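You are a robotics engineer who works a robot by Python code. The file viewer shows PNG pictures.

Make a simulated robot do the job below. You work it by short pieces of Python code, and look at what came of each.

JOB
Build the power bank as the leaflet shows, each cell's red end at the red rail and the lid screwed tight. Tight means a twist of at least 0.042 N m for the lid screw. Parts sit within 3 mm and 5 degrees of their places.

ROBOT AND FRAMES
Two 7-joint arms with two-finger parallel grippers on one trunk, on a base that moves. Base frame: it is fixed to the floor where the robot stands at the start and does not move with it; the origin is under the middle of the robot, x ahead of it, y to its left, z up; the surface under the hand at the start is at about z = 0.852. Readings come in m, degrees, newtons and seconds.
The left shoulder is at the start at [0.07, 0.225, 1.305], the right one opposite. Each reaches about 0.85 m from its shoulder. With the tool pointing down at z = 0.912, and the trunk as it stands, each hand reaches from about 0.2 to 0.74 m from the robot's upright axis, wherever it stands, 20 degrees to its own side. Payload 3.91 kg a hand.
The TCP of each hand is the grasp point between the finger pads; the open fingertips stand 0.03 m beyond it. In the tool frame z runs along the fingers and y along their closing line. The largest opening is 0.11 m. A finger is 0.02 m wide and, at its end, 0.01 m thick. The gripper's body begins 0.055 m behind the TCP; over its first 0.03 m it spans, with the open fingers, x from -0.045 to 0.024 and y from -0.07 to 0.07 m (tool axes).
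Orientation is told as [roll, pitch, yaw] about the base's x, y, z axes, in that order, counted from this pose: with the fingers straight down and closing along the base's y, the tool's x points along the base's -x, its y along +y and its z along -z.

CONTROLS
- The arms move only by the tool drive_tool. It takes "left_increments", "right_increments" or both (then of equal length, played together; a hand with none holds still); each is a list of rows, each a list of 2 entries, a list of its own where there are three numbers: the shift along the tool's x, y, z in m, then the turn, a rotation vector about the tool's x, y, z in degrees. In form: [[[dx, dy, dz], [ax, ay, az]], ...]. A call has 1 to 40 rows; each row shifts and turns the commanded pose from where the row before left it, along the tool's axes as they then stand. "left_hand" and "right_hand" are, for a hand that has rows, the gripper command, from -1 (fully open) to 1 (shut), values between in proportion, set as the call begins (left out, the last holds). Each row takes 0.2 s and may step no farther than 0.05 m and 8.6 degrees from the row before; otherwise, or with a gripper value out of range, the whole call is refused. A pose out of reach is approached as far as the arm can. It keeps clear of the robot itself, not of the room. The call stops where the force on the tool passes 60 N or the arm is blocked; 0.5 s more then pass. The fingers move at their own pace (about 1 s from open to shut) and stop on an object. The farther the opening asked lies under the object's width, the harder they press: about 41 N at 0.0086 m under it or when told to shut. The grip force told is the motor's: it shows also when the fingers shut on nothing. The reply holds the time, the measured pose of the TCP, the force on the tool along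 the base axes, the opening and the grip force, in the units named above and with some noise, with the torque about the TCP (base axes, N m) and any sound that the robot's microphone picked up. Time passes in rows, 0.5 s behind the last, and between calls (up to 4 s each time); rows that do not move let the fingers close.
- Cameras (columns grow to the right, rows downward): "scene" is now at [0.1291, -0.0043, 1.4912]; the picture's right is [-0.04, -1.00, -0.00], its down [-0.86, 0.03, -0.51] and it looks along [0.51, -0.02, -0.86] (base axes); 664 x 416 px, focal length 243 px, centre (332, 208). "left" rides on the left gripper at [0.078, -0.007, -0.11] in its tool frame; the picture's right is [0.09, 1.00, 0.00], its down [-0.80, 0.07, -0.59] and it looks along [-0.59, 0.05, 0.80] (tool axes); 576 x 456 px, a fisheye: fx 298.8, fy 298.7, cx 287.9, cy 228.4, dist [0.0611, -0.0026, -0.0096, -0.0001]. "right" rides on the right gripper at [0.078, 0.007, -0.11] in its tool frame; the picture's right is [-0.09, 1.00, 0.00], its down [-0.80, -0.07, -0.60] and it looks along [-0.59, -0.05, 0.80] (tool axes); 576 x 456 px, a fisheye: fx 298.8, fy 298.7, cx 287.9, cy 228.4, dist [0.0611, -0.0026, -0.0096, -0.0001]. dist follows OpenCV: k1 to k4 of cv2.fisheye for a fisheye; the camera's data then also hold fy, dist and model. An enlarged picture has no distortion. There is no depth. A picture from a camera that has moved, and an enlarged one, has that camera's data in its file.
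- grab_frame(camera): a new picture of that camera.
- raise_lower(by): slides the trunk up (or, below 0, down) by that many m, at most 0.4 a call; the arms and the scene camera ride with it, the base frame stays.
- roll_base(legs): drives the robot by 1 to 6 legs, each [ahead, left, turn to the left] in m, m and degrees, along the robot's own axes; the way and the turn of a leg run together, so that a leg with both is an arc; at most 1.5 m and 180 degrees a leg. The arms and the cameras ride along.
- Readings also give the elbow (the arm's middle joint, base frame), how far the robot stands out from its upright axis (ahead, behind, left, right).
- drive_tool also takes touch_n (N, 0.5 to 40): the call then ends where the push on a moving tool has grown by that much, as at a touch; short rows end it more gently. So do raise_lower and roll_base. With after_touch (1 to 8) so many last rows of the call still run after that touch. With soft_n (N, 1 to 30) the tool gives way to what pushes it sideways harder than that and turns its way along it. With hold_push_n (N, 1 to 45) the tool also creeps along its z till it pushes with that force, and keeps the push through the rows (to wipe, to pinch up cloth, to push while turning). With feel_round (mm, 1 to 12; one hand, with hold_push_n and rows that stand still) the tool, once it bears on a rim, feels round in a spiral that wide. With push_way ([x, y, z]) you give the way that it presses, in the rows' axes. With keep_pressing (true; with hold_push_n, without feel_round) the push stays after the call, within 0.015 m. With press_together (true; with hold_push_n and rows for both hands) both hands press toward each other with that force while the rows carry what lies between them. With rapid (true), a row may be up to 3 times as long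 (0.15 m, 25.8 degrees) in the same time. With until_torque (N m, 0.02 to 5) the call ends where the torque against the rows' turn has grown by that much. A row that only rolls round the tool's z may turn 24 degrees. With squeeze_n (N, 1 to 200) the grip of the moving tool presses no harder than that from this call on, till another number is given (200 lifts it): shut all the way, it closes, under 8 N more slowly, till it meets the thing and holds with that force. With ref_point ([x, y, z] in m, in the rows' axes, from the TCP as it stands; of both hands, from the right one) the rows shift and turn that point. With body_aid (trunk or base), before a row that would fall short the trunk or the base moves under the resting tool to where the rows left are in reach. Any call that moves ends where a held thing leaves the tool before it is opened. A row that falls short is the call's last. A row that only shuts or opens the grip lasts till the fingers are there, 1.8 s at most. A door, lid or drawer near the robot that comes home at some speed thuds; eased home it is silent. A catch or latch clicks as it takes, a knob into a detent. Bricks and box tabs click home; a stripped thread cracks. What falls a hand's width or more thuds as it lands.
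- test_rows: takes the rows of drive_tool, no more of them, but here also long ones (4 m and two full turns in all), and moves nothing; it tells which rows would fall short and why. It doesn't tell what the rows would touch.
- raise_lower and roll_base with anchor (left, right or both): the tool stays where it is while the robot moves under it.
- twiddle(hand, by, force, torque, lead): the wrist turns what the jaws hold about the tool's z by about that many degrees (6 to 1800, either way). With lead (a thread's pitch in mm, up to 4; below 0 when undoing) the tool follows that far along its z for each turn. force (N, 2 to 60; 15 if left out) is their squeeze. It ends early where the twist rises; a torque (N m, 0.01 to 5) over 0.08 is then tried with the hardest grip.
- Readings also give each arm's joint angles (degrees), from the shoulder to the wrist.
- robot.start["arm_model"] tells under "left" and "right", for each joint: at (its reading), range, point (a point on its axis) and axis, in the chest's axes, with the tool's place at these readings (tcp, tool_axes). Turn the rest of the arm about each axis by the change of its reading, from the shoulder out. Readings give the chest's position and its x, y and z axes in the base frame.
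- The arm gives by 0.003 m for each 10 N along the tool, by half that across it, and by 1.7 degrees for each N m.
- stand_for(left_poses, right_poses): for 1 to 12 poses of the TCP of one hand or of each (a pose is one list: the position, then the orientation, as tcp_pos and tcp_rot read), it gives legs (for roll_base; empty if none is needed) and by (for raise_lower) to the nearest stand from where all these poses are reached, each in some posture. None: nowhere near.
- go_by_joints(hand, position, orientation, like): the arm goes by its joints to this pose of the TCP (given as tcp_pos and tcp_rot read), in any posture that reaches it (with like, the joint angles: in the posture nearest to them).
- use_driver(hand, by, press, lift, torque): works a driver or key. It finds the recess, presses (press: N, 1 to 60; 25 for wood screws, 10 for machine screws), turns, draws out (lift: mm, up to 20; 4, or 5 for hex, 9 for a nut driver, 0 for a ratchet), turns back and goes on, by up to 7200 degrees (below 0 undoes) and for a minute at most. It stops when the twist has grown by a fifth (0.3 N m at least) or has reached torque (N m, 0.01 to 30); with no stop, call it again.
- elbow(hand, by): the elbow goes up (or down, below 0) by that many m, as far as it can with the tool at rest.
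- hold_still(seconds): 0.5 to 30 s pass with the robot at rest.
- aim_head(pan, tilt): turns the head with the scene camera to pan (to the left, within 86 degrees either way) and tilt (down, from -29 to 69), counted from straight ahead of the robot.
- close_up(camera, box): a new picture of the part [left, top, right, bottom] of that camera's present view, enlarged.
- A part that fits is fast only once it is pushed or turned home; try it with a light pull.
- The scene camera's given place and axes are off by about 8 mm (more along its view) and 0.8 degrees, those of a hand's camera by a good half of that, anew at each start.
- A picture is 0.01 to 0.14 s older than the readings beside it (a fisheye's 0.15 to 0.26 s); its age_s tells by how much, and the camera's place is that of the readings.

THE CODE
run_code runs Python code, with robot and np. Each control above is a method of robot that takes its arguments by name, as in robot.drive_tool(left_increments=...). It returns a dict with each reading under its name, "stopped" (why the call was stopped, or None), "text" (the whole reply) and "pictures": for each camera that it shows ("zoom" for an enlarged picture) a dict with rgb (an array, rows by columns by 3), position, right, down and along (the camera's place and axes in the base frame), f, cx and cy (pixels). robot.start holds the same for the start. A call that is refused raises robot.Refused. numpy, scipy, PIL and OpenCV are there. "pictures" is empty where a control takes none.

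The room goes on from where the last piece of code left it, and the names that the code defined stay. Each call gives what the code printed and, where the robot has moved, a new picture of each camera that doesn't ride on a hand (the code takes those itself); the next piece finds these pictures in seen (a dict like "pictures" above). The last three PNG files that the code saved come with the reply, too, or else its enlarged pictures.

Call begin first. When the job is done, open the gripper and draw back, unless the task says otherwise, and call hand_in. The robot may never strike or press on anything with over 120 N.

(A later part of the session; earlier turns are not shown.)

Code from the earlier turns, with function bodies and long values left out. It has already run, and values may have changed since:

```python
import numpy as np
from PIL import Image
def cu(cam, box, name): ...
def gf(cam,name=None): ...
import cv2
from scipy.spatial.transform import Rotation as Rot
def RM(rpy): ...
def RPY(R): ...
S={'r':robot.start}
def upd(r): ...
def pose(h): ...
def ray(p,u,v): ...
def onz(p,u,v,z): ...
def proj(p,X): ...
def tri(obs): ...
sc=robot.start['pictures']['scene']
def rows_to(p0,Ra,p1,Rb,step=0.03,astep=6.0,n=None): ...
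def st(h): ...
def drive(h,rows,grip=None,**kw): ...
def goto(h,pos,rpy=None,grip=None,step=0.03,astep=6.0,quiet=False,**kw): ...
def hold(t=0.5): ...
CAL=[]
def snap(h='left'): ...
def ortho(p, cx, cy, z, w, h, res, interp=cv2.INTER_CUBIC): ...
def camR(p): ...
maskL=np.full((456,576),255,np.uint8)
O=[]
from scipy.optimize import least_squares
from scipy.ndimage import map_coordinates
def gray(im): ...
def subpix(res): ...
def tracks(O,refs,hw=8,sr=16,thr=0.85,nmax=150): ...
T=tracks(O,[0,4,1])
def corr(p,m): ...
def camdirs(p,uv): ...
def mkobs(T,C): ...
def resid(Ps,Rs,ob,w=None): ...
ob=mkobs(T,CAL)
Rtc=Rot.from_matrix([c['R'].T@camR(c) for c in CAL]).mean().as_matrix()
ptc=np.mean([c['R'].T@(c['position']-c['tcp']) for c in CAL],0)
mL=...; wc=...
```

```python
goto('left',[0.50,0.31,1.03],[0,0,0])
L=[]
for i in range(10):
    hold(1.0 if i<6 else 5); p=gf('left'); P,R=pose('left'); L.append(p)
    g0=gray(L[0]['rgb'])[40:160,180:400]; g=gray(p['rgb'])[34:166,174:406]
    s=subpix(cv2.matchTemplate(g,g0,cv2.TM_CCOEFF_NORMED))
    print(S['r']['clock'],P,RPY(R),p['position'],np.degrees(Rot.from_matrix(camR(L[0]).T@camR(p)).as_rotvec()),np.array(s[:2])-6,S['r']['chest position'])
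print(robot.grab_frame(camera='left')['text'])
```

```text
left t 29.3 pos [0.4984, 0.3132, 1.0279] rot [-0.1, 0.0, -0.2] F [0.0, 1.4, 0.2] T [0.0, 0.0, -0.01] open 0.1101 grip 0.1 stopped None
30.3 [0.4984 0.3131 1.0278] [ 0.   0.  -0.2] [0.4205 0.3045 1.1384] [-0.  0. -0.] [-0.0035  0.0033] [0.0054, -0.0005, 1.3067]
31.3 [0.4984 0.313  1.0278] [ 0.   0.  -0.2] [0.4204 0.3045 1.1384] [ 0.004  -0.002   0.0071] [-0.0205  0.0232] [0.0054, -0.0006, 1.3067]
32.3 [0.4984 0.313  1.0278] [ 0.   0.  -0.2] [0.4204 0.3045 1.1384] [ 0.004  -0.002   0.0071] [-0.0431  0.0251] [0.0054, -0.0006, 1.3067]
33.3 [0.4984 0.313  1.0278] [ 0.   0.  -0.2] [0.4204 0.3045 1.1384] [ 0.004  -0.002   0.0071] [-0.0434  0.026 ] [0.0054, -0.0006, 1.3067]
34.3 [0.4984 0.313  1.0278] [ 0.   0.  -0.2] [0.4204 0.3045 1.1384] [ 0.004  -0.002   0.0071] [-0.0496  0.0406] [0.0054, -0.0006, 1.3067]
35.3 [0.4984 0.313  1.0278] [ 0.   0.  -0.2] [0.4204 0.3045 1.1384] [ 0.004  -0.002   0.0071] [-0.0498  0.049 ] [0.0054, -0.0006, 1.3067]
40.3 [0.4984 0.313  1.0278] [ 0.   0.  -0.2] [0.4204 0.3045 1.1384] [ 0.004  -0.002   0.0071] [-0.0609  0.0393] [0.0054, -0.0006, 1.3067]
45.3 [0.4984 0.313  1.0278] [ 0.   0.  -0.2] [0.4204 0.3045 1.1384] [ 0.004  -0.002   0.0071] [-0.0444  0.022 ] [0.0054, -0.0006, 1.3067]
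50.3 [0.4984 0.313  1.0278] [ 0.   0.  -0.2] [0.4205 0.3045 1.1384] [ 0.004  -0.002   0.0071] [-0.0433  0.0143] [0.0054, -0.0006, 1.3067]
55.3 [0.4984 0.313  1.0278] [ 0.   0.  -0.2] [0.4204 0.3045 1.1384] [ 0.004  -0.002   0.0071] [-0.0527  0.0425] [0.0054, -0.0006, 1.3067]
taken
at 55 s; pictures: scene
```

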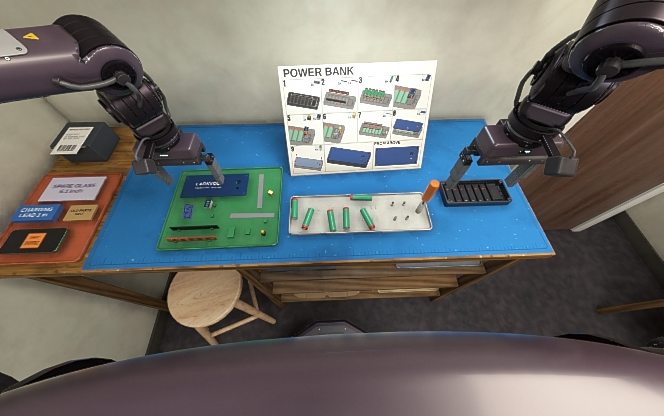

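```python
tg=[([0.50,0.31,1.05],[0,0,0]),([0.45,0.36,1.00],[0,0,0]),([0.45,0.25,1.00],[0,0,0]),([0.50,0.31,1.03],[0,0,30]),([0.50,0.31,1.03],[0,0,-35]),([0.50,0.31,1.03],[0,0,-80]),([0.47,0.31,1.03],[0,20,0]),([0.50,0.31,1.03],[0,-15,0]),([0.5,0.34,1.03],[-20,0,0]),([0.5,0.28,1.03],[20,0,0])]
cp,cR=np.array(tg[0][0]),RM(tg[0][1]); CM=[(cp,cR)]
for i in range(1,10):
    pm,Rm=CAL[i-1]['tcp'],CAL[i-1]['R']
    cp=cp+cR@Rm.T@(np.array(tg[i][0])-pm); cR=cR@Rm.T@RM(tg[i][1]); CM.append((cp,cR))
N=10
P0=np.array([c['position'] for c in CAL]);Rs0=np.array([camR(c) for c in CAL])
P0=P0+Rs0@mL[:3];Rs0=Rs0@Rot.from_rotvec(mL[3:]).as_matrix()
x=np.zeros(6*N); w=wc.copy()
for it in range(5):
    def f(x):
        y=x.reshape(N,6); e=resid(P0+y[:,:3],Rot.from_rotvec(y[:,3:]).as_matrix()@Rs0,ob,w)[0]
        return np.r_[(e*np.sqrt(w)[:,None]).ravel()/0.2,(y/[.001,.001,.001,.002,.002,.002]).ravel()]
    x=least_squares(f,x,x_scale=0.001).x; y=x.reshape(N,6)
    Pf=P0+y[:,:3];Rf=Rot.from_rotvec(y[:,3:]).as_matrix()@Rs0
    e,X=resid(Pf,Rf,ob,w); e=np.linalg.norm(e,axis=1); w=1/(1+(e/(2*np.median(e)))**2)**2
print('median',np.median(e)); print(np.c_[y[:,:3]*1000,np.degrees(y[:,3:])])
def fitsrc(Pt,Rt):
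    def f(z,wr=1):
        G=Rot.from_rotvec(z[6:9]).as_matrix(); c0=np.array([.5,.3,1.1])
        Pg=(Pf-c0)@G.T*(1+z[12])+c0+z[9:12]; Rg=G@Rf
        Pp=Pg-(Rg@(Rtc@Rot.from_rotvec(z[3:6]).as_matrix()).T)@(ptc+z[:3])
        dr=Rot.from_matrix(Rg@np.transpose(Rt@Rtc@Rot.from_rotvec(z[3:6]).as_matrix(),(0,2,1))).as_rotvec()
        return np.c_[(Pt-Pp)*1000,np.degrees(dr)*wr]
    z=least_squares(lambda z:f(z,6).ravel(),np.zeros(13),x_scale=.001).x
    print('mount',(ptc+z[:3]),np.degrees(z[3:6]),'scale',z[12],'rms',f(z).std(0)); return f(z)
a=fitsrc(np.array([c[0] for c in CM]),np.array([c[1] for c in CM]))
b=fitsrc(np.array([c['tcp'] for c in CAL]),np.array([c['R'] for c in CAL]))
Rt=np.array([camR(c)@Rtc.T for c in CAL]); c_=fitsrc(np.array([c['position'] for c in CAL])-Rt@ptc,Rt)
print(np.c_[a[:,:3],b[:,:3],c_[:,:3]].round(2))
print(np.c_[a[:,3:],b[:,3:],c_[:,3:]].round(2))
print(np.percentile(X[:,2],[5,25,50,75,95]))
```

```text
median 0.21928419491679538
[[ 0.3007 -0.0481 -0.03    0.0512 -0.0724 -0.002 ]
 [ 0.369   0.2598  0.0976 -0.0772 -0.0095 -0.0326]
 [ 0.3176  0.7422 -0.4664 -0.0886 -0.0242  0.1334]
 [ 0.0478  0.4596  1.7792  0.0383 -0.0161 -0.0118]
 [-0.3592 -0.6644 -0.1066  0.0173  0.0128 -0.0509]
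 [ 0.8584  0.1516 -0.6038 -0.0415 -0.0075  0.0295]
 [-0.0497 -1.1057 -0.5165  0.0699  0.1771  0.0102]
 [ 0.2677 -0.1518 -0.5801 -0.0704 -0.0313 -0.0115]
 [-0.9558  0.4856  0.93    0.0483  0.0031  0.004 ]
 [-0.7953 -0.1291 -0.5034  0.0403 -0.0278 -0.0459]]
mount [ 0.0819 -0.01   -0.1166] [ 0.2559  0.1995 -0.3322] scale -0.0006286657725049153 rms [0.9888 0.5018 0.6919 0.1107 0.1386 0.1544]
mount [ 0.0815 -0.0105 -0.1137] [ 0.2901  0.3226 -0.4935] scale -0.002408427441504313 rms [0.578  0.6234 0.5693 0.0439 0.0552 0.0789]
mount [ 0.0813 -0.0109 -0.1161] [ 0.3286  0.1664 -0.2444] scale 0.002277446002549378 rms [0.5605 0.5021 0.7528 0.0507 0.0641 0.0485]
[[-1.7  -0.5  -0.75 -1.28 -0.26 -0.2  -0.49 -0.08 -0.12]
 [-0.09  0.17 -1.61  0.01  0.34  0.27 -0.24 -0.09  0.01]
 [-1.5   0.26  0.78  0.68  0.5  -0.99 -0.39 -0.54  0.53]
 [ 0.76  0.59  0.23  0.3  -1.14  0.34 -0.15 -0.57 -1.82]
 [-0.49 -0.34 -0.15  0.17  0.83 -0.95  0.42  0.68  0.15]
 [ 0.41 -0.19  0.38 -0.54 -0.94  0.39 -0.86 -0.11  0.55]
 [ 1.22 -0.04  0.8  -0.28  0.61  0.56  0.54  0.96  0.65]
 [ 0.2  -0.9   0.09  0.1   0.16 -0.31 -0.39  0.26  0.53]
 [ 1.44  0.02 -0.12  0.86  0.24  0.75  0.97 -0.64 -0.91]
 [-0.24  0.93  0.36 -0.02 -0.34  0.13  0.6   0.12  0.45]]
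[[-0.09  0.05 -0.16 -0.02 -0.08  0.05  0.05 -0.07 -0.01]
 [ 0.16  0.21  0.23  0.03 -0.02  0.03 -0.08 -0.   -0.04]
 [-0.11  0.02  0.23  0.07 -0.01  0.04 -0.09 -0.02  0.13]
 [-0.14  0.13 -0.23 -0.08 -0.08  0.08  0.02 -0.01 -0.02]
 [-0.14 -0.02  0.15  0.06  0.02 -0.04  0.02  0.01 -0.06]
 [ 0.02  0.06 -0.01  0.02 -0.01 -0.   -0.04 -0.03  0.02]
 [ 0.13  0.12 -0.05  0.01  0.12 -0.1   0.03  0.18  0.01]
 [-0.06 -0.22 -0.    0.04 -0.02 -0.12 -0.04 -0.03 -0.01]
 [ 0.11 -0.18 -0.17 -0.05  0.06  0.13  0.05 -0.03 -0.  ]
 [ 0.05 -0.17 -0.06 -0.01 -0.   -0.09  0.04  0.01 -0.04]]
[0.8486 0.8541 0.8627 0.8677 1.1453]
at 55 s; pictures: none, as the robot has not moved
```

```python
MNT={'p':np.array([0.0814,-0.0107,-0.115]),'R':Rtc@Rot.from_rotvec(np.radians([0.31,0.24,-0.37])).as_matrix()}
def toolpose(p):
    Rc=camR(p); U,_,Vt=np.linalg.svd(Rc); Rc=U@Vt
    Ra=Rc@Rtc.T; R=Rot.from_matrix([Ra,p['R']]).mean(weights=[1.3,1]).as_matrix()
    P=0.5*(np.array(p['position'])-Ra@ptc+p['tcp'])
    return P,R
def setcam(q,P,R):
    q['P'],q['Rt']=P,R
    q['position']=P+R@MNT['p']; q['right'],q['down'],q['along']=(R@MNT['R']).T
    return q
def fix(p):
    q=dict(p); q['raw']={k:p[k] for k in('position','right','down','along')}
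    return setcam(q,*toolpose(p))
def look(name=None,wait=True):
    if wait: hold(0.5)
    p=dict(gf('left',name)); p['tcp'],p['R']=pose('left'); p['open']=S['r']['left_opening']; return fix(p)
def zoom(box,name=None):
    r=robot.close_up(camera='left',box=[int(round(b)) for b in box]); p=dict(r['pictures']['zoom']); p['tcp'],p['R']=pose('left'); p['open']=S['r']['left_opening']
    if name: Image.fromarray(p['rgb']).save(name)
    return fix(p)
def toolcam(p):
    q=dict(p); q['position']=MNT['p']; q['right'],q['down'],q['along']=MNT['R'].T; return q
Z=[[0,0,0],[0,0,0]]
def grip(w,h='left',**kw):
    g=1-2*w/0.11
    return drive(h,[Z],float(np.clip(g,-1,1)),**kw)
FG=[]
for w in (0.06,0.02,0.0):
    grip(w); hold(0.5); st('left')
    FG.append(zoom([215,110,365,260]))
    print({k:FG[-1][k] for k in('f','cx','cy')})
Image.fromarray(np.hstack([f['rgb'] for f in FG])).save('a.png')
for f in FG:
    o=f['open']; print(o,proj(toolcam(f),[[.01,o/2,.03],[-.01,o/2,.03],[.01,-o/2,.03],[-.01,-o/2,.03],[0,0,0]]).round(1).tolist())
```

```text
left t 56.9 pos [0.4984, 0.3134, 1.0277] rot [0.0, 0.1, -0.1] F [0.3, 1.2, 0.0] T [-0.02, -0.04, 0.02] open 0.06 grip 0.1 stopped None
{'f': 1078.0, 'cx': 279.6, 'cy': 457.1}
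left t 58.2 pos [0.4987, 0.3135, 1.028] rot [0.0, 0.1, -0.2] F [0.6, 0.2, -0.5] T [-0.01, -0.03, -0.02] open 0.02 grip 0.1 stopped None
{'f': 1078.0, 'cx': 279.6, 'cy': 457.1}
left t 59.5 pos [0.4987, 0.3135, 1.0283] rot [-0.1, -0.3, -0.2] F [1.1, 0.5, -0.3] T [0.02, -0.01, -0.02] open 0.0 grip 31.8 stopped None
{'f': 1078.0, 'cx': 279.6, 'cy': 457.1}
0.06 [[505.2, 288.9], [477.9, 400.4], [102.2, 253.6], [102.4, 369.7], [301.9, 443.9]]
0.02 [[372.8, 277.3], [354.4, 390.3], [238.5, 265.5], [229.2, 380.1], [301.9, 443.9]]
0.0 [[305.8, 271.4], [292.0, 385.2], [305.8, 271.4], [292.0, 385.2], [301.9, 443.9]]
at 60 s; pictures: scene, a.png
```

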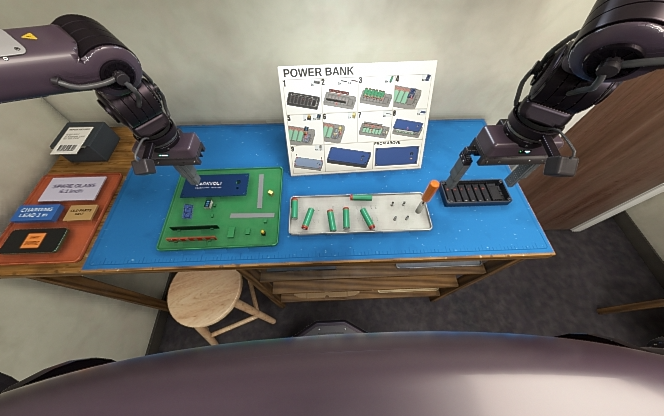

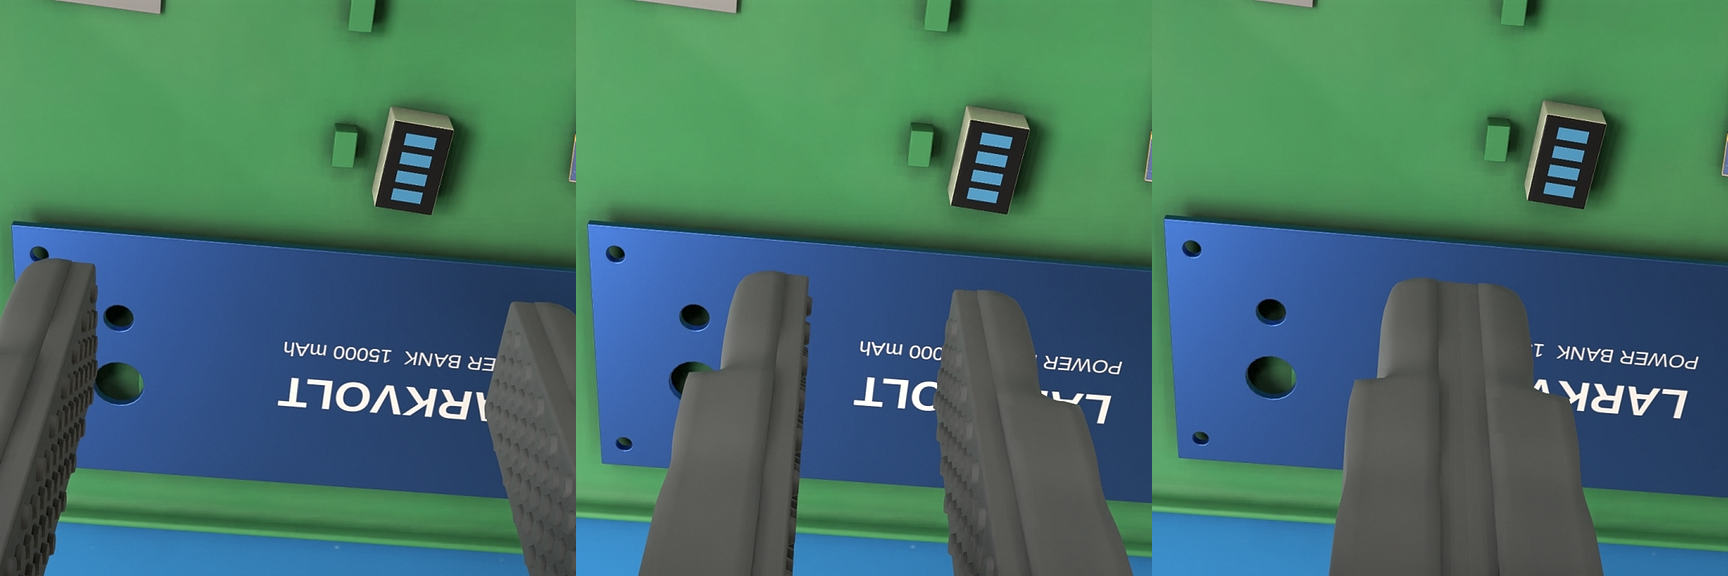

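```python
grip(0.04)
ims=[];HV=[]
for pan,tilt in ((-70,45),(60,50),(-85,10),(0,69)):
    upd(robot.aim_head(pan=pan,tilt=tilt)); p=gf('scene'); ims.append(p['rgb']); HV.append(p)
upd(robot.aim_head(pan=0,tilt=59))
Image.fromarray(np.vstack([np.hstack(ims[:2]),np.hstack(ims[2:])])).save('a.png')
print(onz(sc,205,293,0.45),onz(sc,175,300,0.45),onz(sc,200,327,0.45))
```

```text
[0.363  0.5127 0.45  ] [0.3402 0.6287 0.45  ] [0.2358 0.5031 0.45  ]
at 71 s; pictures: scene, a.png
```

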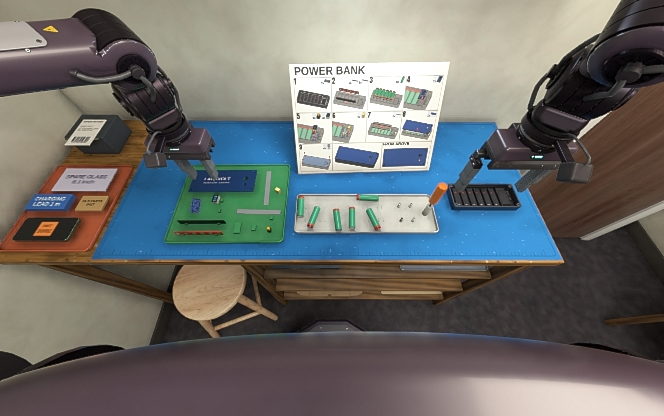

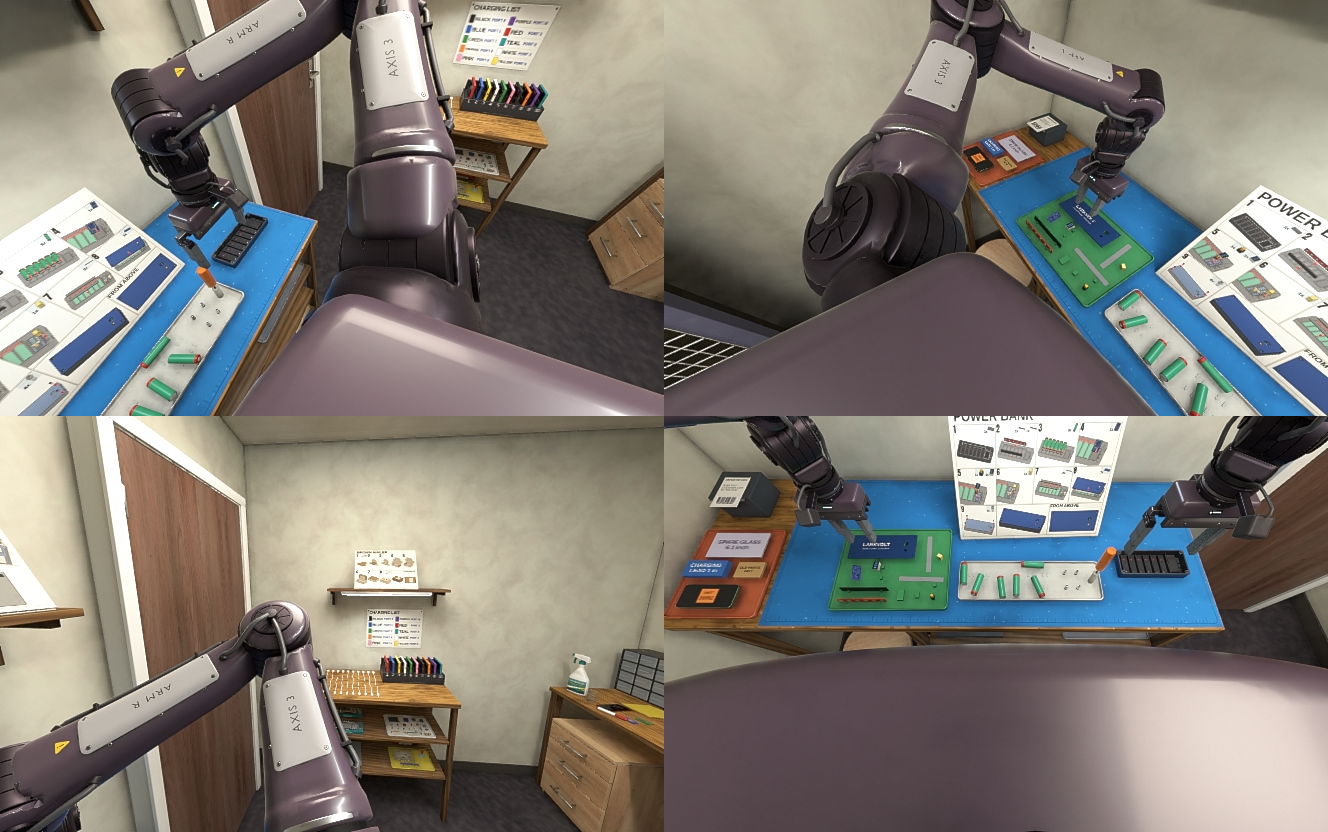

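```python
pr=gf('right')
print(tri([(sc,435,183),(pr,336,206)]))
goto('left',[0.48,0.10,1.12],[0,0,0])
def roll(dy,dx=0.0):
    x,y,th=S['r']['robot x, y, heading']; t=np.radians(th)
    r=upd(robot.roll_base(legs=[[float(dx*np.cos(t)+dy*np.sin(t)),float(-dx*np.sin(t)+dy*np.cos(t)),float(-th)]]))
    print('base',r['robot x, y, heading'],r['stopped']); return r
def baseto(y,x=0.0):
    bx,by,_=S['r']['robot x, y, heading']; return roll(y-by,x-bx)
r=baseto(-0.57); print(r['text'])
```

```text
(array([ 0.4688, -0.269 ,  1.0128]), [array([0.3, 2.3]), array([1.2, 6.8])])
left t 72.8 pos [0.4813, 0.0976, 1.1213] rot [0.3, 0.4, 0.4] F [-0.6, -0.9, 0.4] T [0.0, 0.0, 0.0] open 0.0398 grip 0.0 stopped None
base [-0.0003, -0.5679, -0.3] None
clock: 76.9
left_tcp_pos: [0.4795, -0.475, 1.1219]
left_tcp_rot: [0.3, 0.3, 0.0]
left_ft_force: [0.1, 0.7, 0.1]
left_wrist_torque: [-0.01, 0.01, -0.01]
left_opening: 0.0398
left_grip_force: 0.0
left_joint angles: [121.7, 24.5, -115.6, 99.8, -74.0, 26.2, 162.9]
left_elbow: [0.3123, -0.2397, 1.4442]
right_tcp_pos: [0.4063, -0.8774, 1.1047]
right_tcp_rot: [0.1, 0.2, -0.4]
right_ft_force: [0.1, 0.1, 0.5]
right_wrist_torque: [0.0, 0.03, -0.01]
right_opening: 0.1103
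right_grip_force: 0.0
right_joint angles: [-25.4, 130.5, 22.2, 121.3, -62.0, 25.3, 144.7]
right_elbow: [0.1689, -1.0181, 1.4772]
trunk travel left (down, up): [-0.799, 0.141]
robot x, y, heading: [-0.0003, -0.5679, -0.3]
stands out: [0.53, 0.265, 0.404, 0.532]
chest position: [0.0033, -0.5697, 1.3036]
chest axes: [[1.0, -0.006, -0.0039], [0.006, 1.0, 0.0015], [0.0039, -0.0015, 1.0]]
head pan, tilt: [0.0, 59.1]
at 77 s; pictures: scene
```

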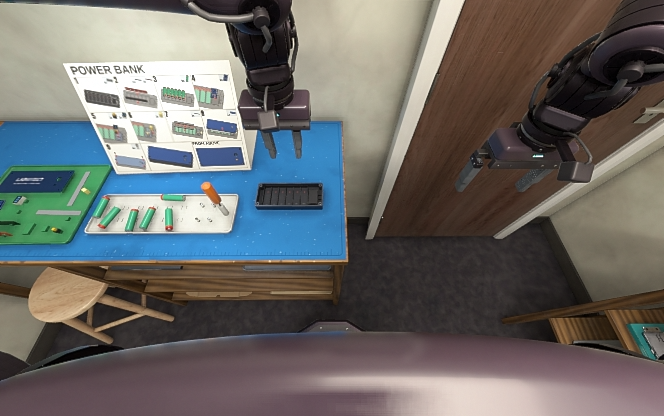

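```python
grip(0.11)
goto('left',[0.56,-0.47,0.985],[0,0,0])
p=look('a.png')
def zat(X,size=150,name=None,p=None):
    if p is None: p=look(wait=False)
    u,v=proj(p,X)[0]
    return zoom([u-size/2,v-size/2,u+size/2,v+size/2],name)
C1=[zat([0.535,y,0.865],170,p=p) for y in(-0.42,-0.52)]
print([(c['f'],c['cx'],c['cy']) for c in C1])
Image.fromarray(np.hstack([c['rgb'][::-1,::-1] for c in C1])).save('b.png')
```

```text
left t 80.5 pos [0.5573, -0.4705, 0.9841] rot [-0.2, -0.1, 0.0] F [-0.2, 0.9, -0.3] T [0.03, 0.0, 0.01] open 0.1101 grip 0.1 stopped None
[(792.4, 54.3, 638.1), (780.4, 473.3, 668.9)]
at 81 s; pictures: scene, a.png, b.png
```

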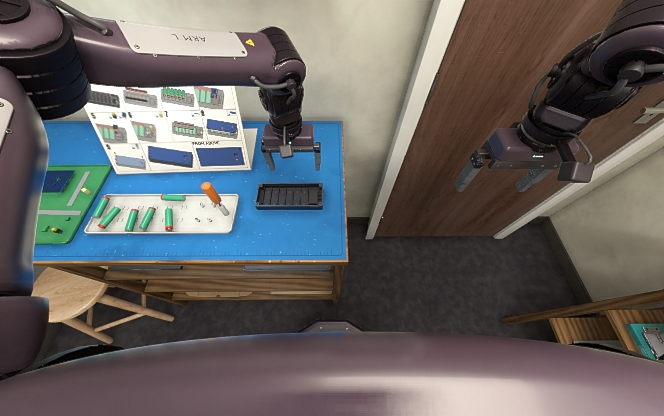

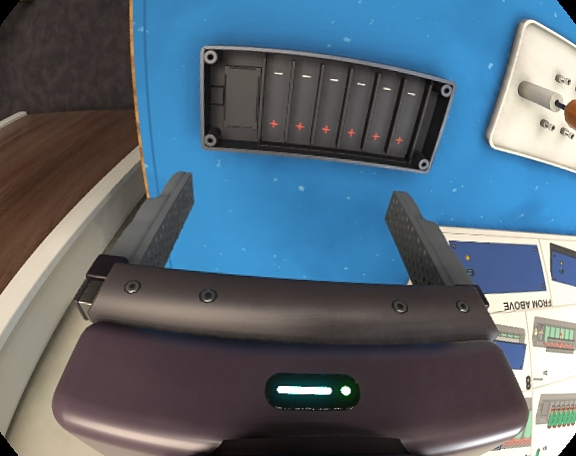

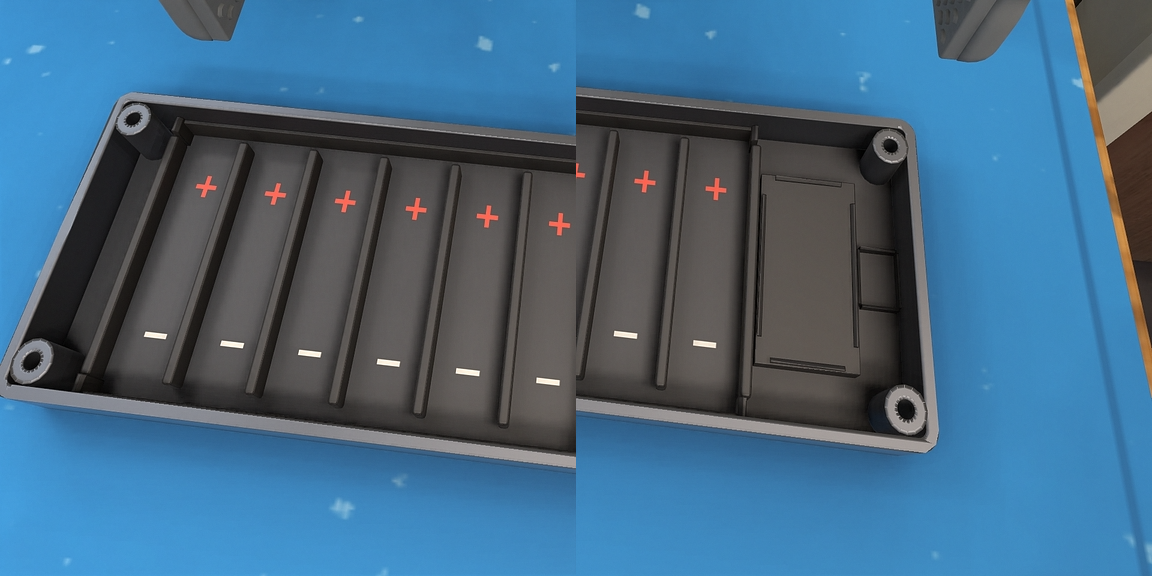

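```python
def views(targets,size=110):
    p=look(); out=[p]
    for X in targets:
        u,v=proj(p,X)[0]
        u=np.clip(u,size/2,576-size/2); v=np.clip(v,size/2,456-size/2)
        z=zoom([u-size/2,v-size/2,u+size/2,v+size/2]); setcam(z,p['P'],p['Rt']); out.append(z)
    return out
def orthoV(V,cx,cy,z,w,h,res,yaw=0):
    W=int(round(w/res));H=int(round(h/res))
    uu,vv=np.meshgrid(np.arange(W),np.arange(H))
    a=-(vv-(H-1)/2)*res; b=-(uu-(W-1)/2)*res; c,s=np.cos(np.radians(yaw)),np.sin(np.radians(yaw))
    X=np.stack([cx+c*a-s*b,cy+s*a+c*b,np.full(uu.shape,z)],-1).reshape(-1,3)
    out=np.zeros((H,W,3),np.uint8); best=np.full((H,W),-1e9)
    for p in V:
        q=proj(p,X).reshape(H,W,2).astype(np.float32); hh,ww=p['rgb'].shape[:2]
        d=np.minimum(np.minimum(q[...,0],ww-1-q[...,0]),np.minimum(q[...,1],hh-1-q[...,1]))
        sc_=np.where(d>0,(0 if p.get('model')=='fisheye' else d+1),-2e9)
        im=cv2.remap(p['rgb'],q[...,0],q[...,1],cv2.INTER_LINEAR); m=sc_>best; out[m]=im[m]; best=np.maximum(best,sc_)
    return out
def ticks(im,cx,cy,res,step=0.01,lines=False):
    im=np.ascontiguousarray(im); H,W=im.shape[:2]
    for k in range(int((cx-H*res/2)/step)-1,int((cx+H*res/2)/step)+2):
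        v=int(round((H-1)/2-(k*step-cx)/res)); cv2.line(im,(0,v),(W if lines else 10,v),(255,255,0),1); cv2.putText(im,'%.0f'%(k*step*1000),(12,v+4),0,0.4,(255,255,0),1)
    for k in range(int((cy-W*res/2)/step)-1,int((cy+W*res/2)/step)+2):
        u=int(round((W-1)/2-(k*step-cy)/res)); cv2.line(im,(u,0),(u,H if lines else 10),(255,255,0),1); cv2.putText(im,'%.0f'%(k*step*1000),(u-16,22),0,0.4,(255,255,0),1)
    return im
def gam(im,g=0.6): return (255*(im/255.)**g).astype(np.uint8)
def save(im,n='a.png'): Image.fromarray(np.ascontiguousarray(im)).save(n)
CT=[[x,y,0.865] for x in(0.515,0.56) for y in(-0.40,-0.445,-0.49,-0.535)]
CV=[]
for pos in([0.59,-0.43,0.945],[0.59,-0.53,0.945],[0.52,-0.53,0.945],[0.52,-0.43,0.945]):
    goto('left',pos,[0,0,0]); CV.append(views(CT))
save(np.vstack([ticks(gam(orthoV(V,0.537,-0.47,0.875,0.23,0.11,0.00015)),0.537,-0.47,0.00015) for V in CV[:2]]),'a.png')
save(np.vstack([ticks(gam(orthoV(V,0.537,-0.47,0.875,0.23,0.11,0.00015)),0.537,-0.47,0.00015) for V in CV[2:]]),'b.png')
```

```text
left t 82.0 pos [0.5926, -0.4298, 0.9448] rot [-0.2, -0.1, 0.0] F [-0.7, 0.0, -0.2] T [0.02, 0.02, 0.01] open 0.1101 grip 0.1 stopped None
left t 83.7 pos [0.5908, -0.5342, 0.943] rot [-0.1, -0.1, 0.1] F [0.2, 0.4, -0.6] T [-0.01, 0.0, 0.02] open 0.1101 grip 0.0 stopped None
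left t 85.3 pos [0.524, -0.5318, 0.9467] rot [0.0, -0.1, 0.1] F [-1.2, 0.0, 0.3] T [0.0, 0.04, 0.01] open 0.1101 grip 0.0 stopped None
left t 87.1 pos [0.5207, -0.4278, 0.9452] rot [-0.1, 0.0, 0.0] F [-0.1, -0.3, -0.5] T [0.03, -0.01, 0.01] open 0.1101 grip 0.0 stopped None
at 88 s; pictures: scene, a.png, b.png
```

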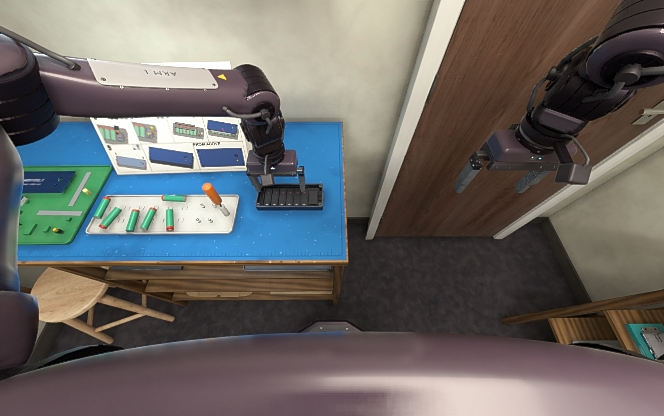

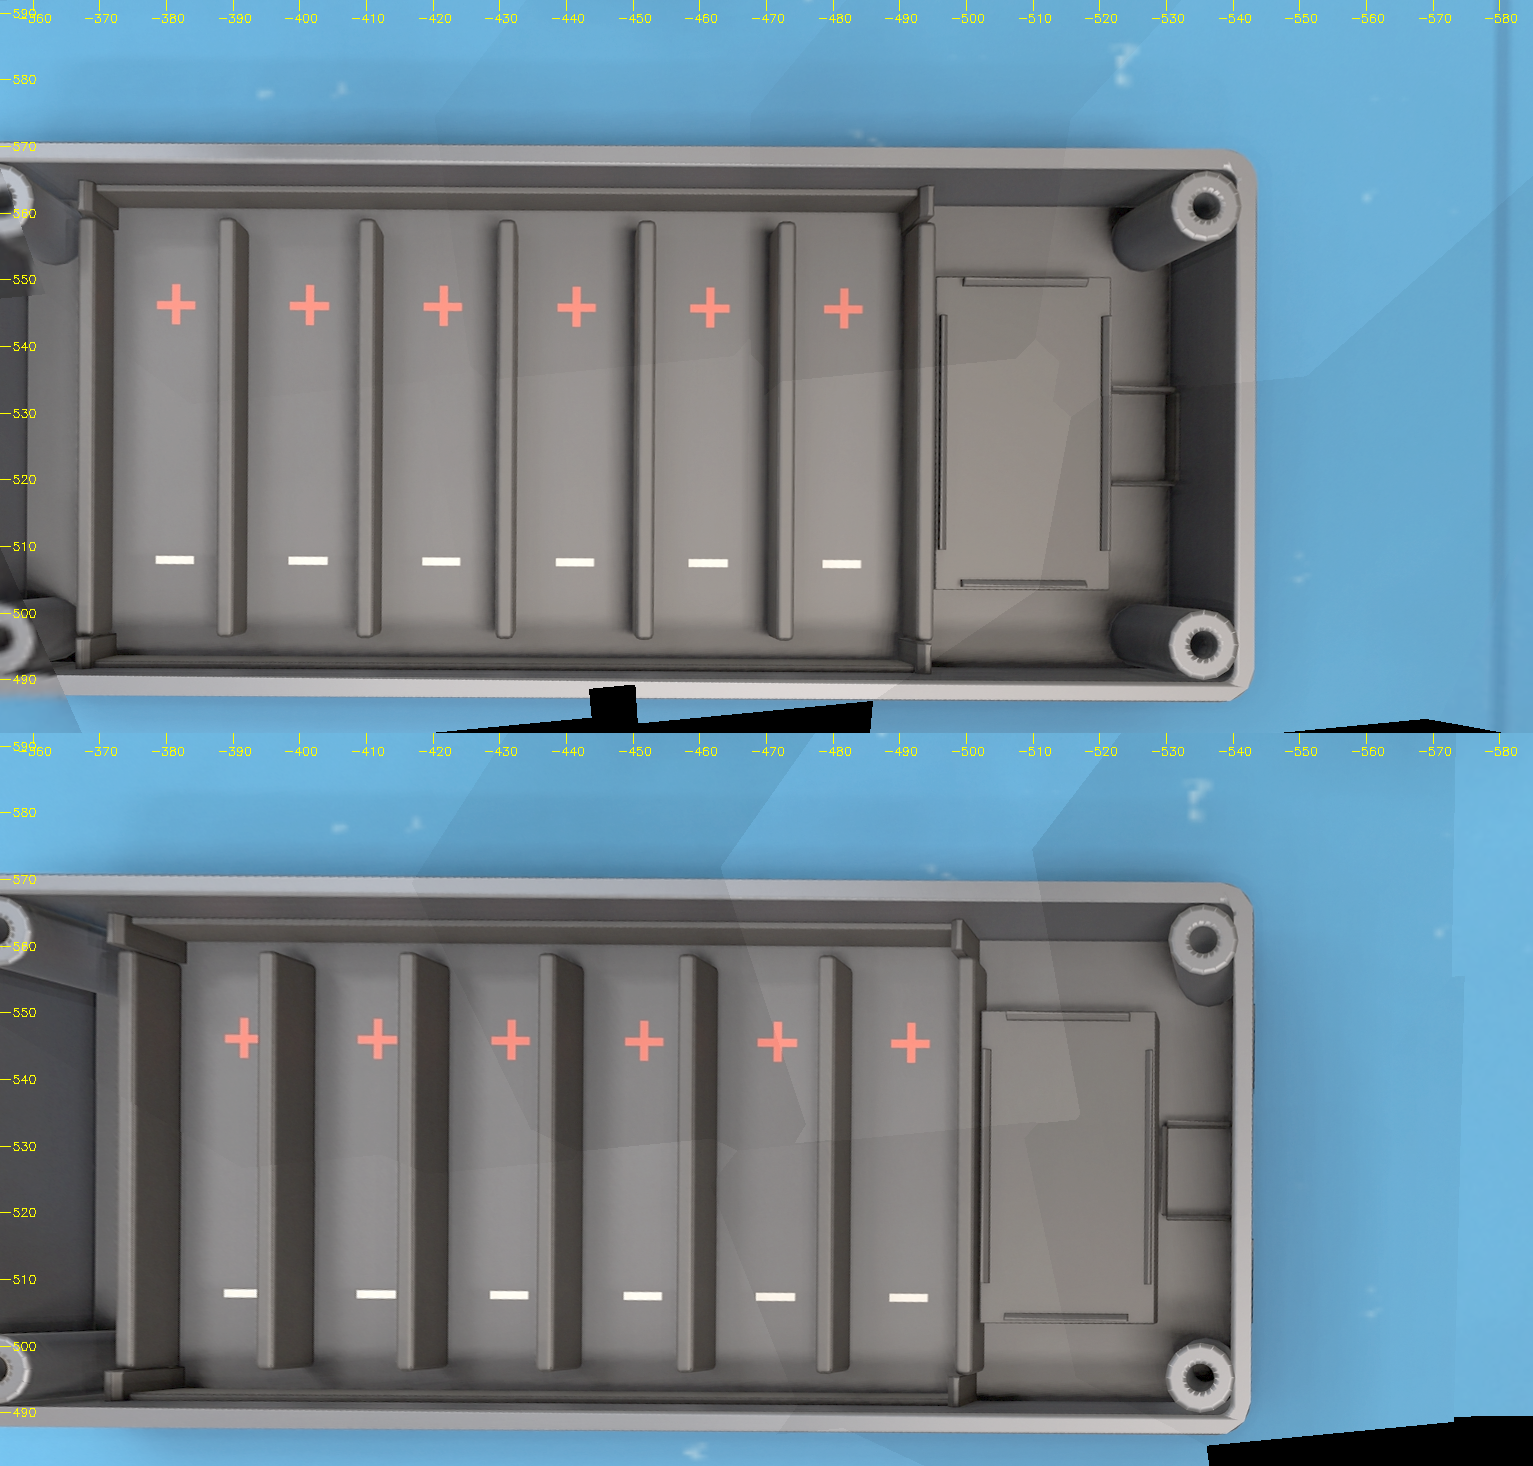

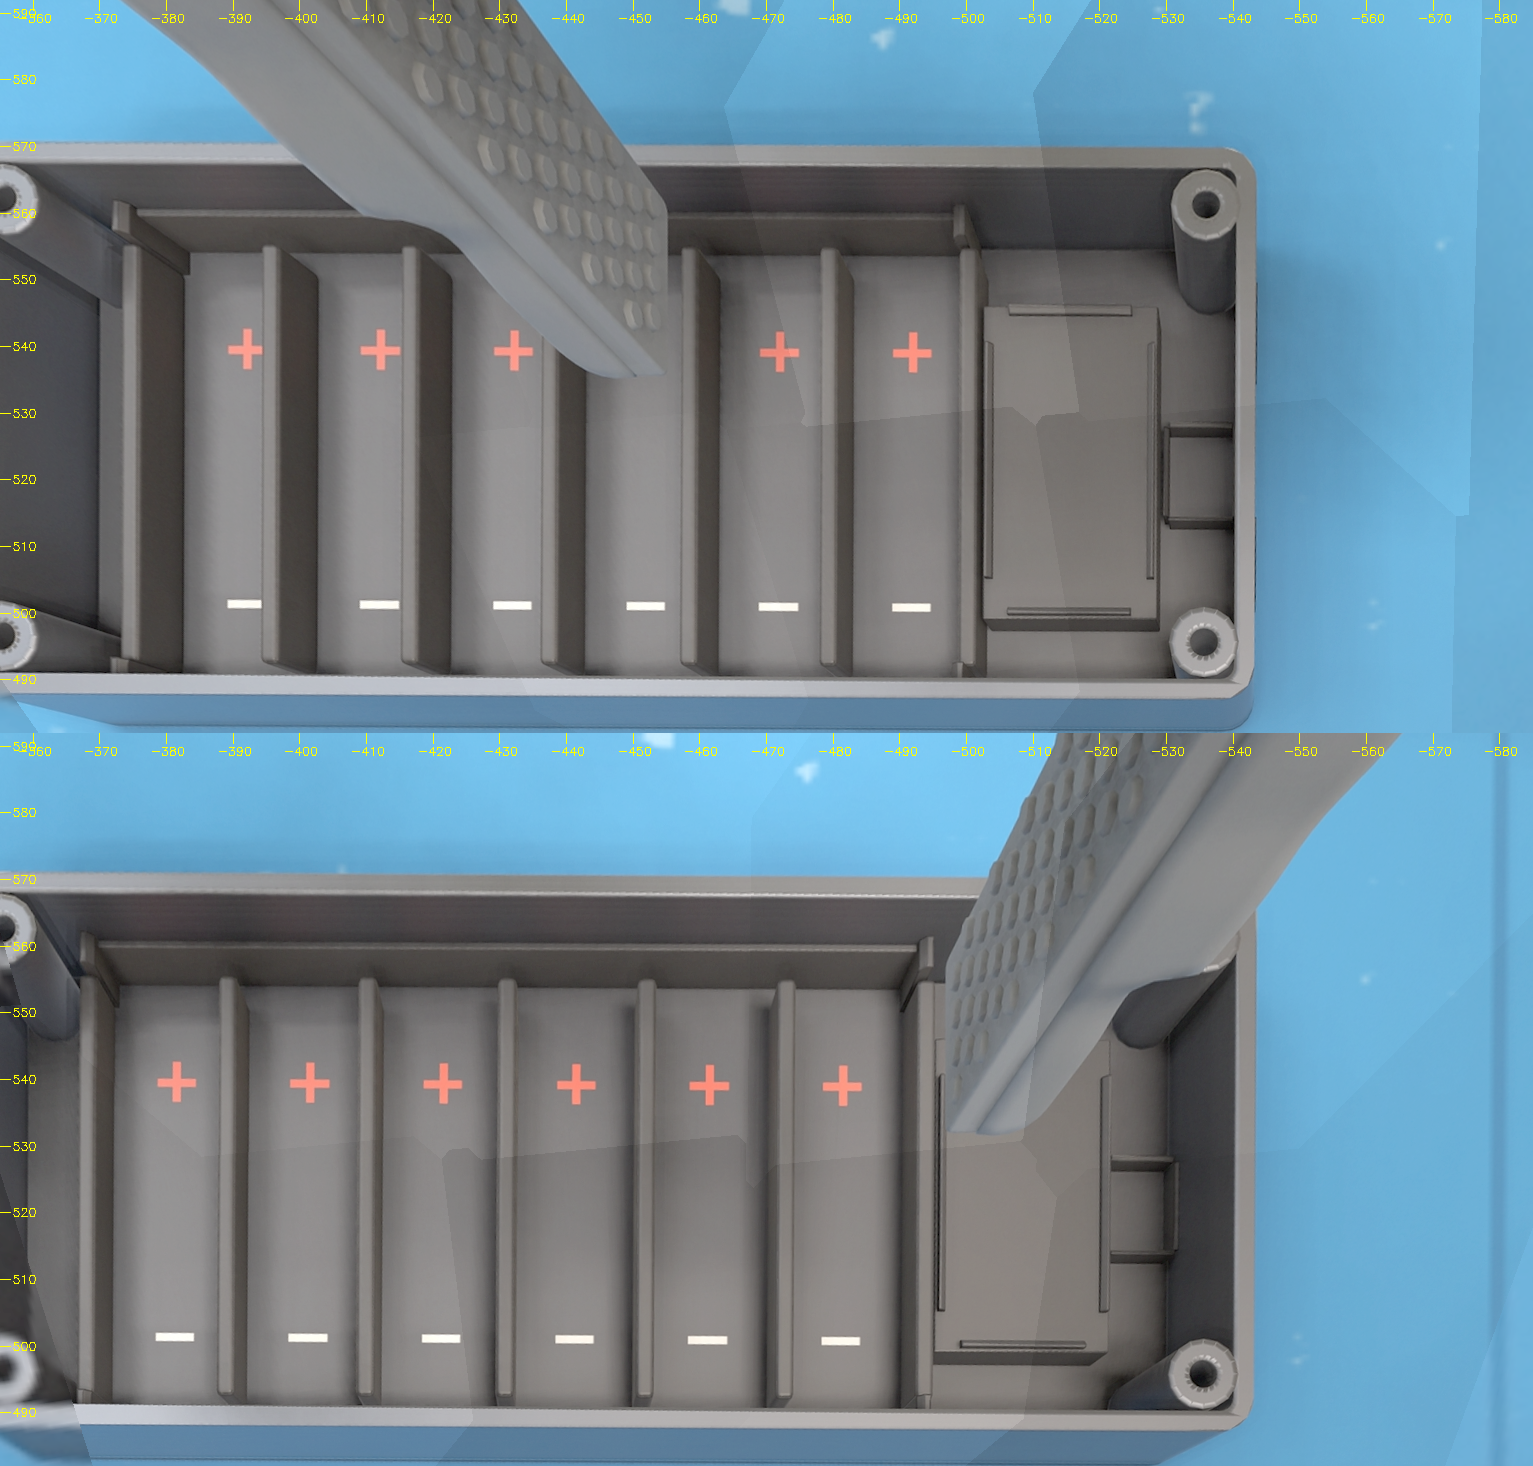

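```python
def otri(Vs,pts,cx,cy,z,w,h,res):
    W=int(round(w/res));H=int(round(h/res)); A=np.zeros((3,3));b=np.zeros(3);L=[]
    for V,q in zip(Vs,pts):
        if q is None: continue
        X=np.array([cx-(q[1]-(H-1)/2)*res,cy-(q[0]-(W-1)/2)*res,z]); o=V[0]['position']; d=(X-o)/np.linalg.norm(X-o)
        M=np.eye(3)-np.outer(d,d);A+=M;b+=M@o;L.append((M,o))
    X=np.linalg.solve(A,b); return X,max(np.linalg.norm(M@(X-o)) for M,o in L)*1000
F=dict(bFR=[(1206,207),(1203,206),(1206,204)],bNR=[(1203,645),(1200,644),(1203,642),(1203,641)],
p6=[(843,308),(911,310),(912,352),(842,353)],p1=[(176,304),(244,305),(247,349),(176,349)],m6=[(841,564),(908,564),(911,607),(840,608)],
d5f=[(787,222),(828,223),(830,249),(787,247)],d5n=[(785,639),(825,639),(828,666),(785,665)],
eFRf=[(926,186),(958,187),(960,204),(926,204)],eFRn=[(926,219),(958,219),(960,237),(926,236)],eNRf=[(924,641),(956,641)],eNRn=[(924,673),(956,673)],
eFLf=[(86,180),(115,181),(120,201),(87,200)],eNLf=[(84,635),(113,636),(118,657),(85,656)],
wFin=[(500,191),None,None,(500,215)],wFfloor=[(500,210),None,None,(500,254)],
pFL=[(936,277),(982,278),(984,306)],pFR=[(1110,278),(1156,279),(1158,308)],pNL=[(934,588),(981,589),(983,617)],pNR=[(1108,589),(1155,590),(1157,618)],
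kFR=[(1175,387),(1231,389),(1233,424),(1175,423)],kNR=[(1175,486),(1231,487),(1233,523),(1175,521)],kFL=[None,(1166,389),(1168,424)],
spot=[(1299,557),(1368,554),(1375,598),(1300,598)])
for k,v in F.items():
    X,e=otri(CV,v,0.537,-0.47,0.875,0.23,0.11,0.00015); print(k,(X*1000).round(1),round(e,2))
save(np.hstack([ticks(gam(orthoV(V,0.53,-0.37,0.875,0.06,0.10,0.00015)),0.53,-0.37,0.00015) for V in CV]),'a.png')
```

```text
bFR [ 560.8 -535.8  875.6] 0.27
bNR [ 495.4 -535.3  875.7] 0.29
p6 [ 549.7 -486.2  854.7] 0.28
p1 [ 550.4 -375.3  854.7] 0.42
m6 [ 507.3 -485.8  854.8] 0.45
d5f [ 561.8 -475.3  863.3] 0.32
d5n [ 495.3 -475.   863.3] 0.36
eFRf [ 566.8 -496.7  866.2] 0.39
eFRn [ 561.7 -496.7  866.2] 0.37
eNRf [ 495.1 -496.3  866. ] 0.04
eNRn [ 490.1 -496.3  866. ] 0.04
eFLf [ 567.4 -364.9  866.6] 0.41
eNLf [ 496.  -364.4  866.3] 0.39
wFin [ 566.1 -429.6  865.1] 0.05
wFfloor [ 565.6 -429.2  856. ] 0.1
pFL [ 553.4 -499.6  861.6] 0.31
pFR [ 553.2 -527.6  861.5] 0.25
pNL [ 503.4 -499.4  861.5] 0.37
pNR [ 503.2 -527.4  861.5] 0.35
kFR [ 536.1 -539.6  858.6] 0.33
kNR [ 520.  -539.6  858.6] 0.42
kFL [ 535.8 -529.1  859. ] 0.23
spot [ 508.8 -562.6  854.2] 0.86
at 88 s; pictures: a.png
```

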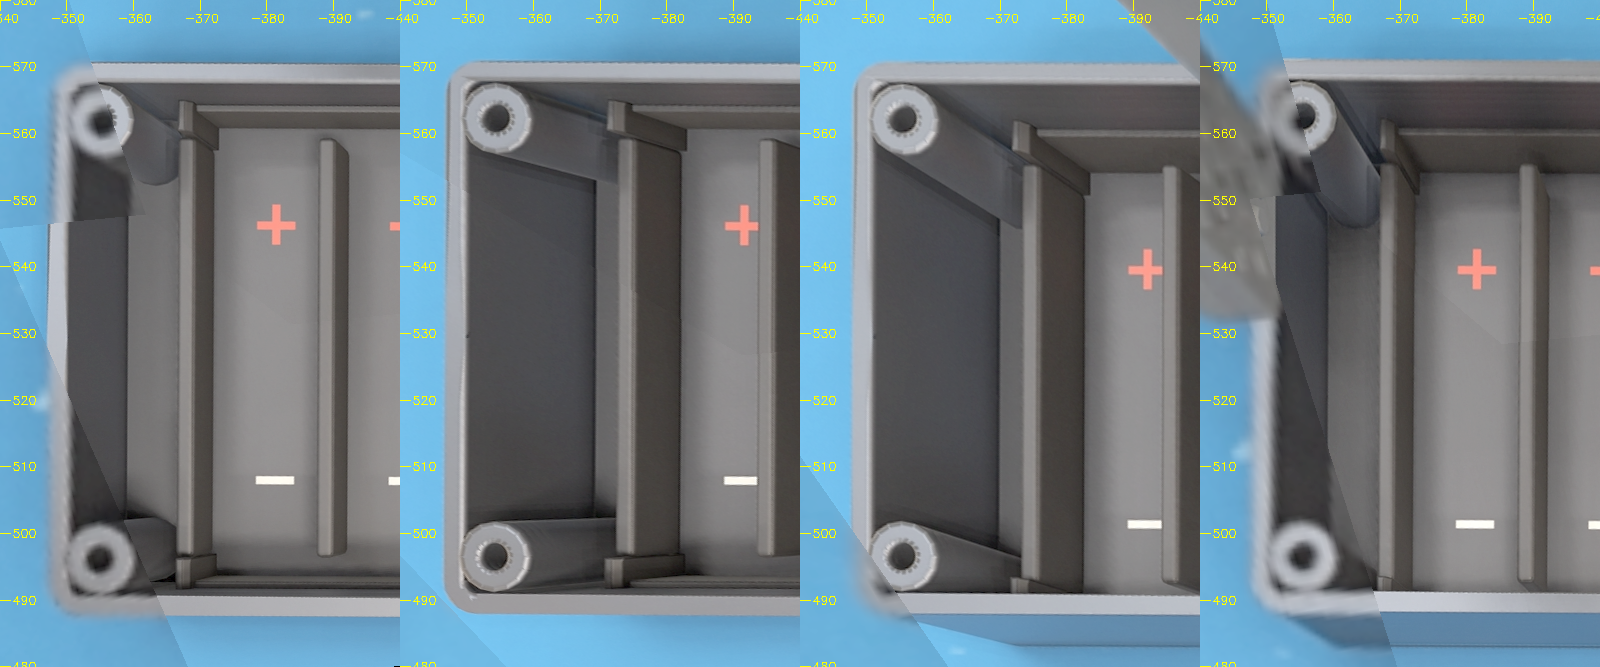

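```python
grip(0.03)
goto('left',[0.50,-0.40,0.97],[0,0,0])
WT=[[0.47,-0.205,0.865],[0.47,-0.27,0.88],[0.47,-0.27,0.94],[0.47,-0.27,1.0]]
W1=views(WT,100)
save(W1[0]['rgb'],'a.png')
save(np.hstack([v['rgb'][::-1,::-1] for v in W1[1:4]]),'b.png')
```

```text
left t 89.7 pos [0.501, -0.4006, 0.9694] rot [0.1, -0.1, -0.3] F [-0.9, -0.2, 0.2] T [-0.01, 0.0, -0.01] open 0.03 grip 0.0 stopped None
at 90 s; pictures: scene, a.png, b.png
```

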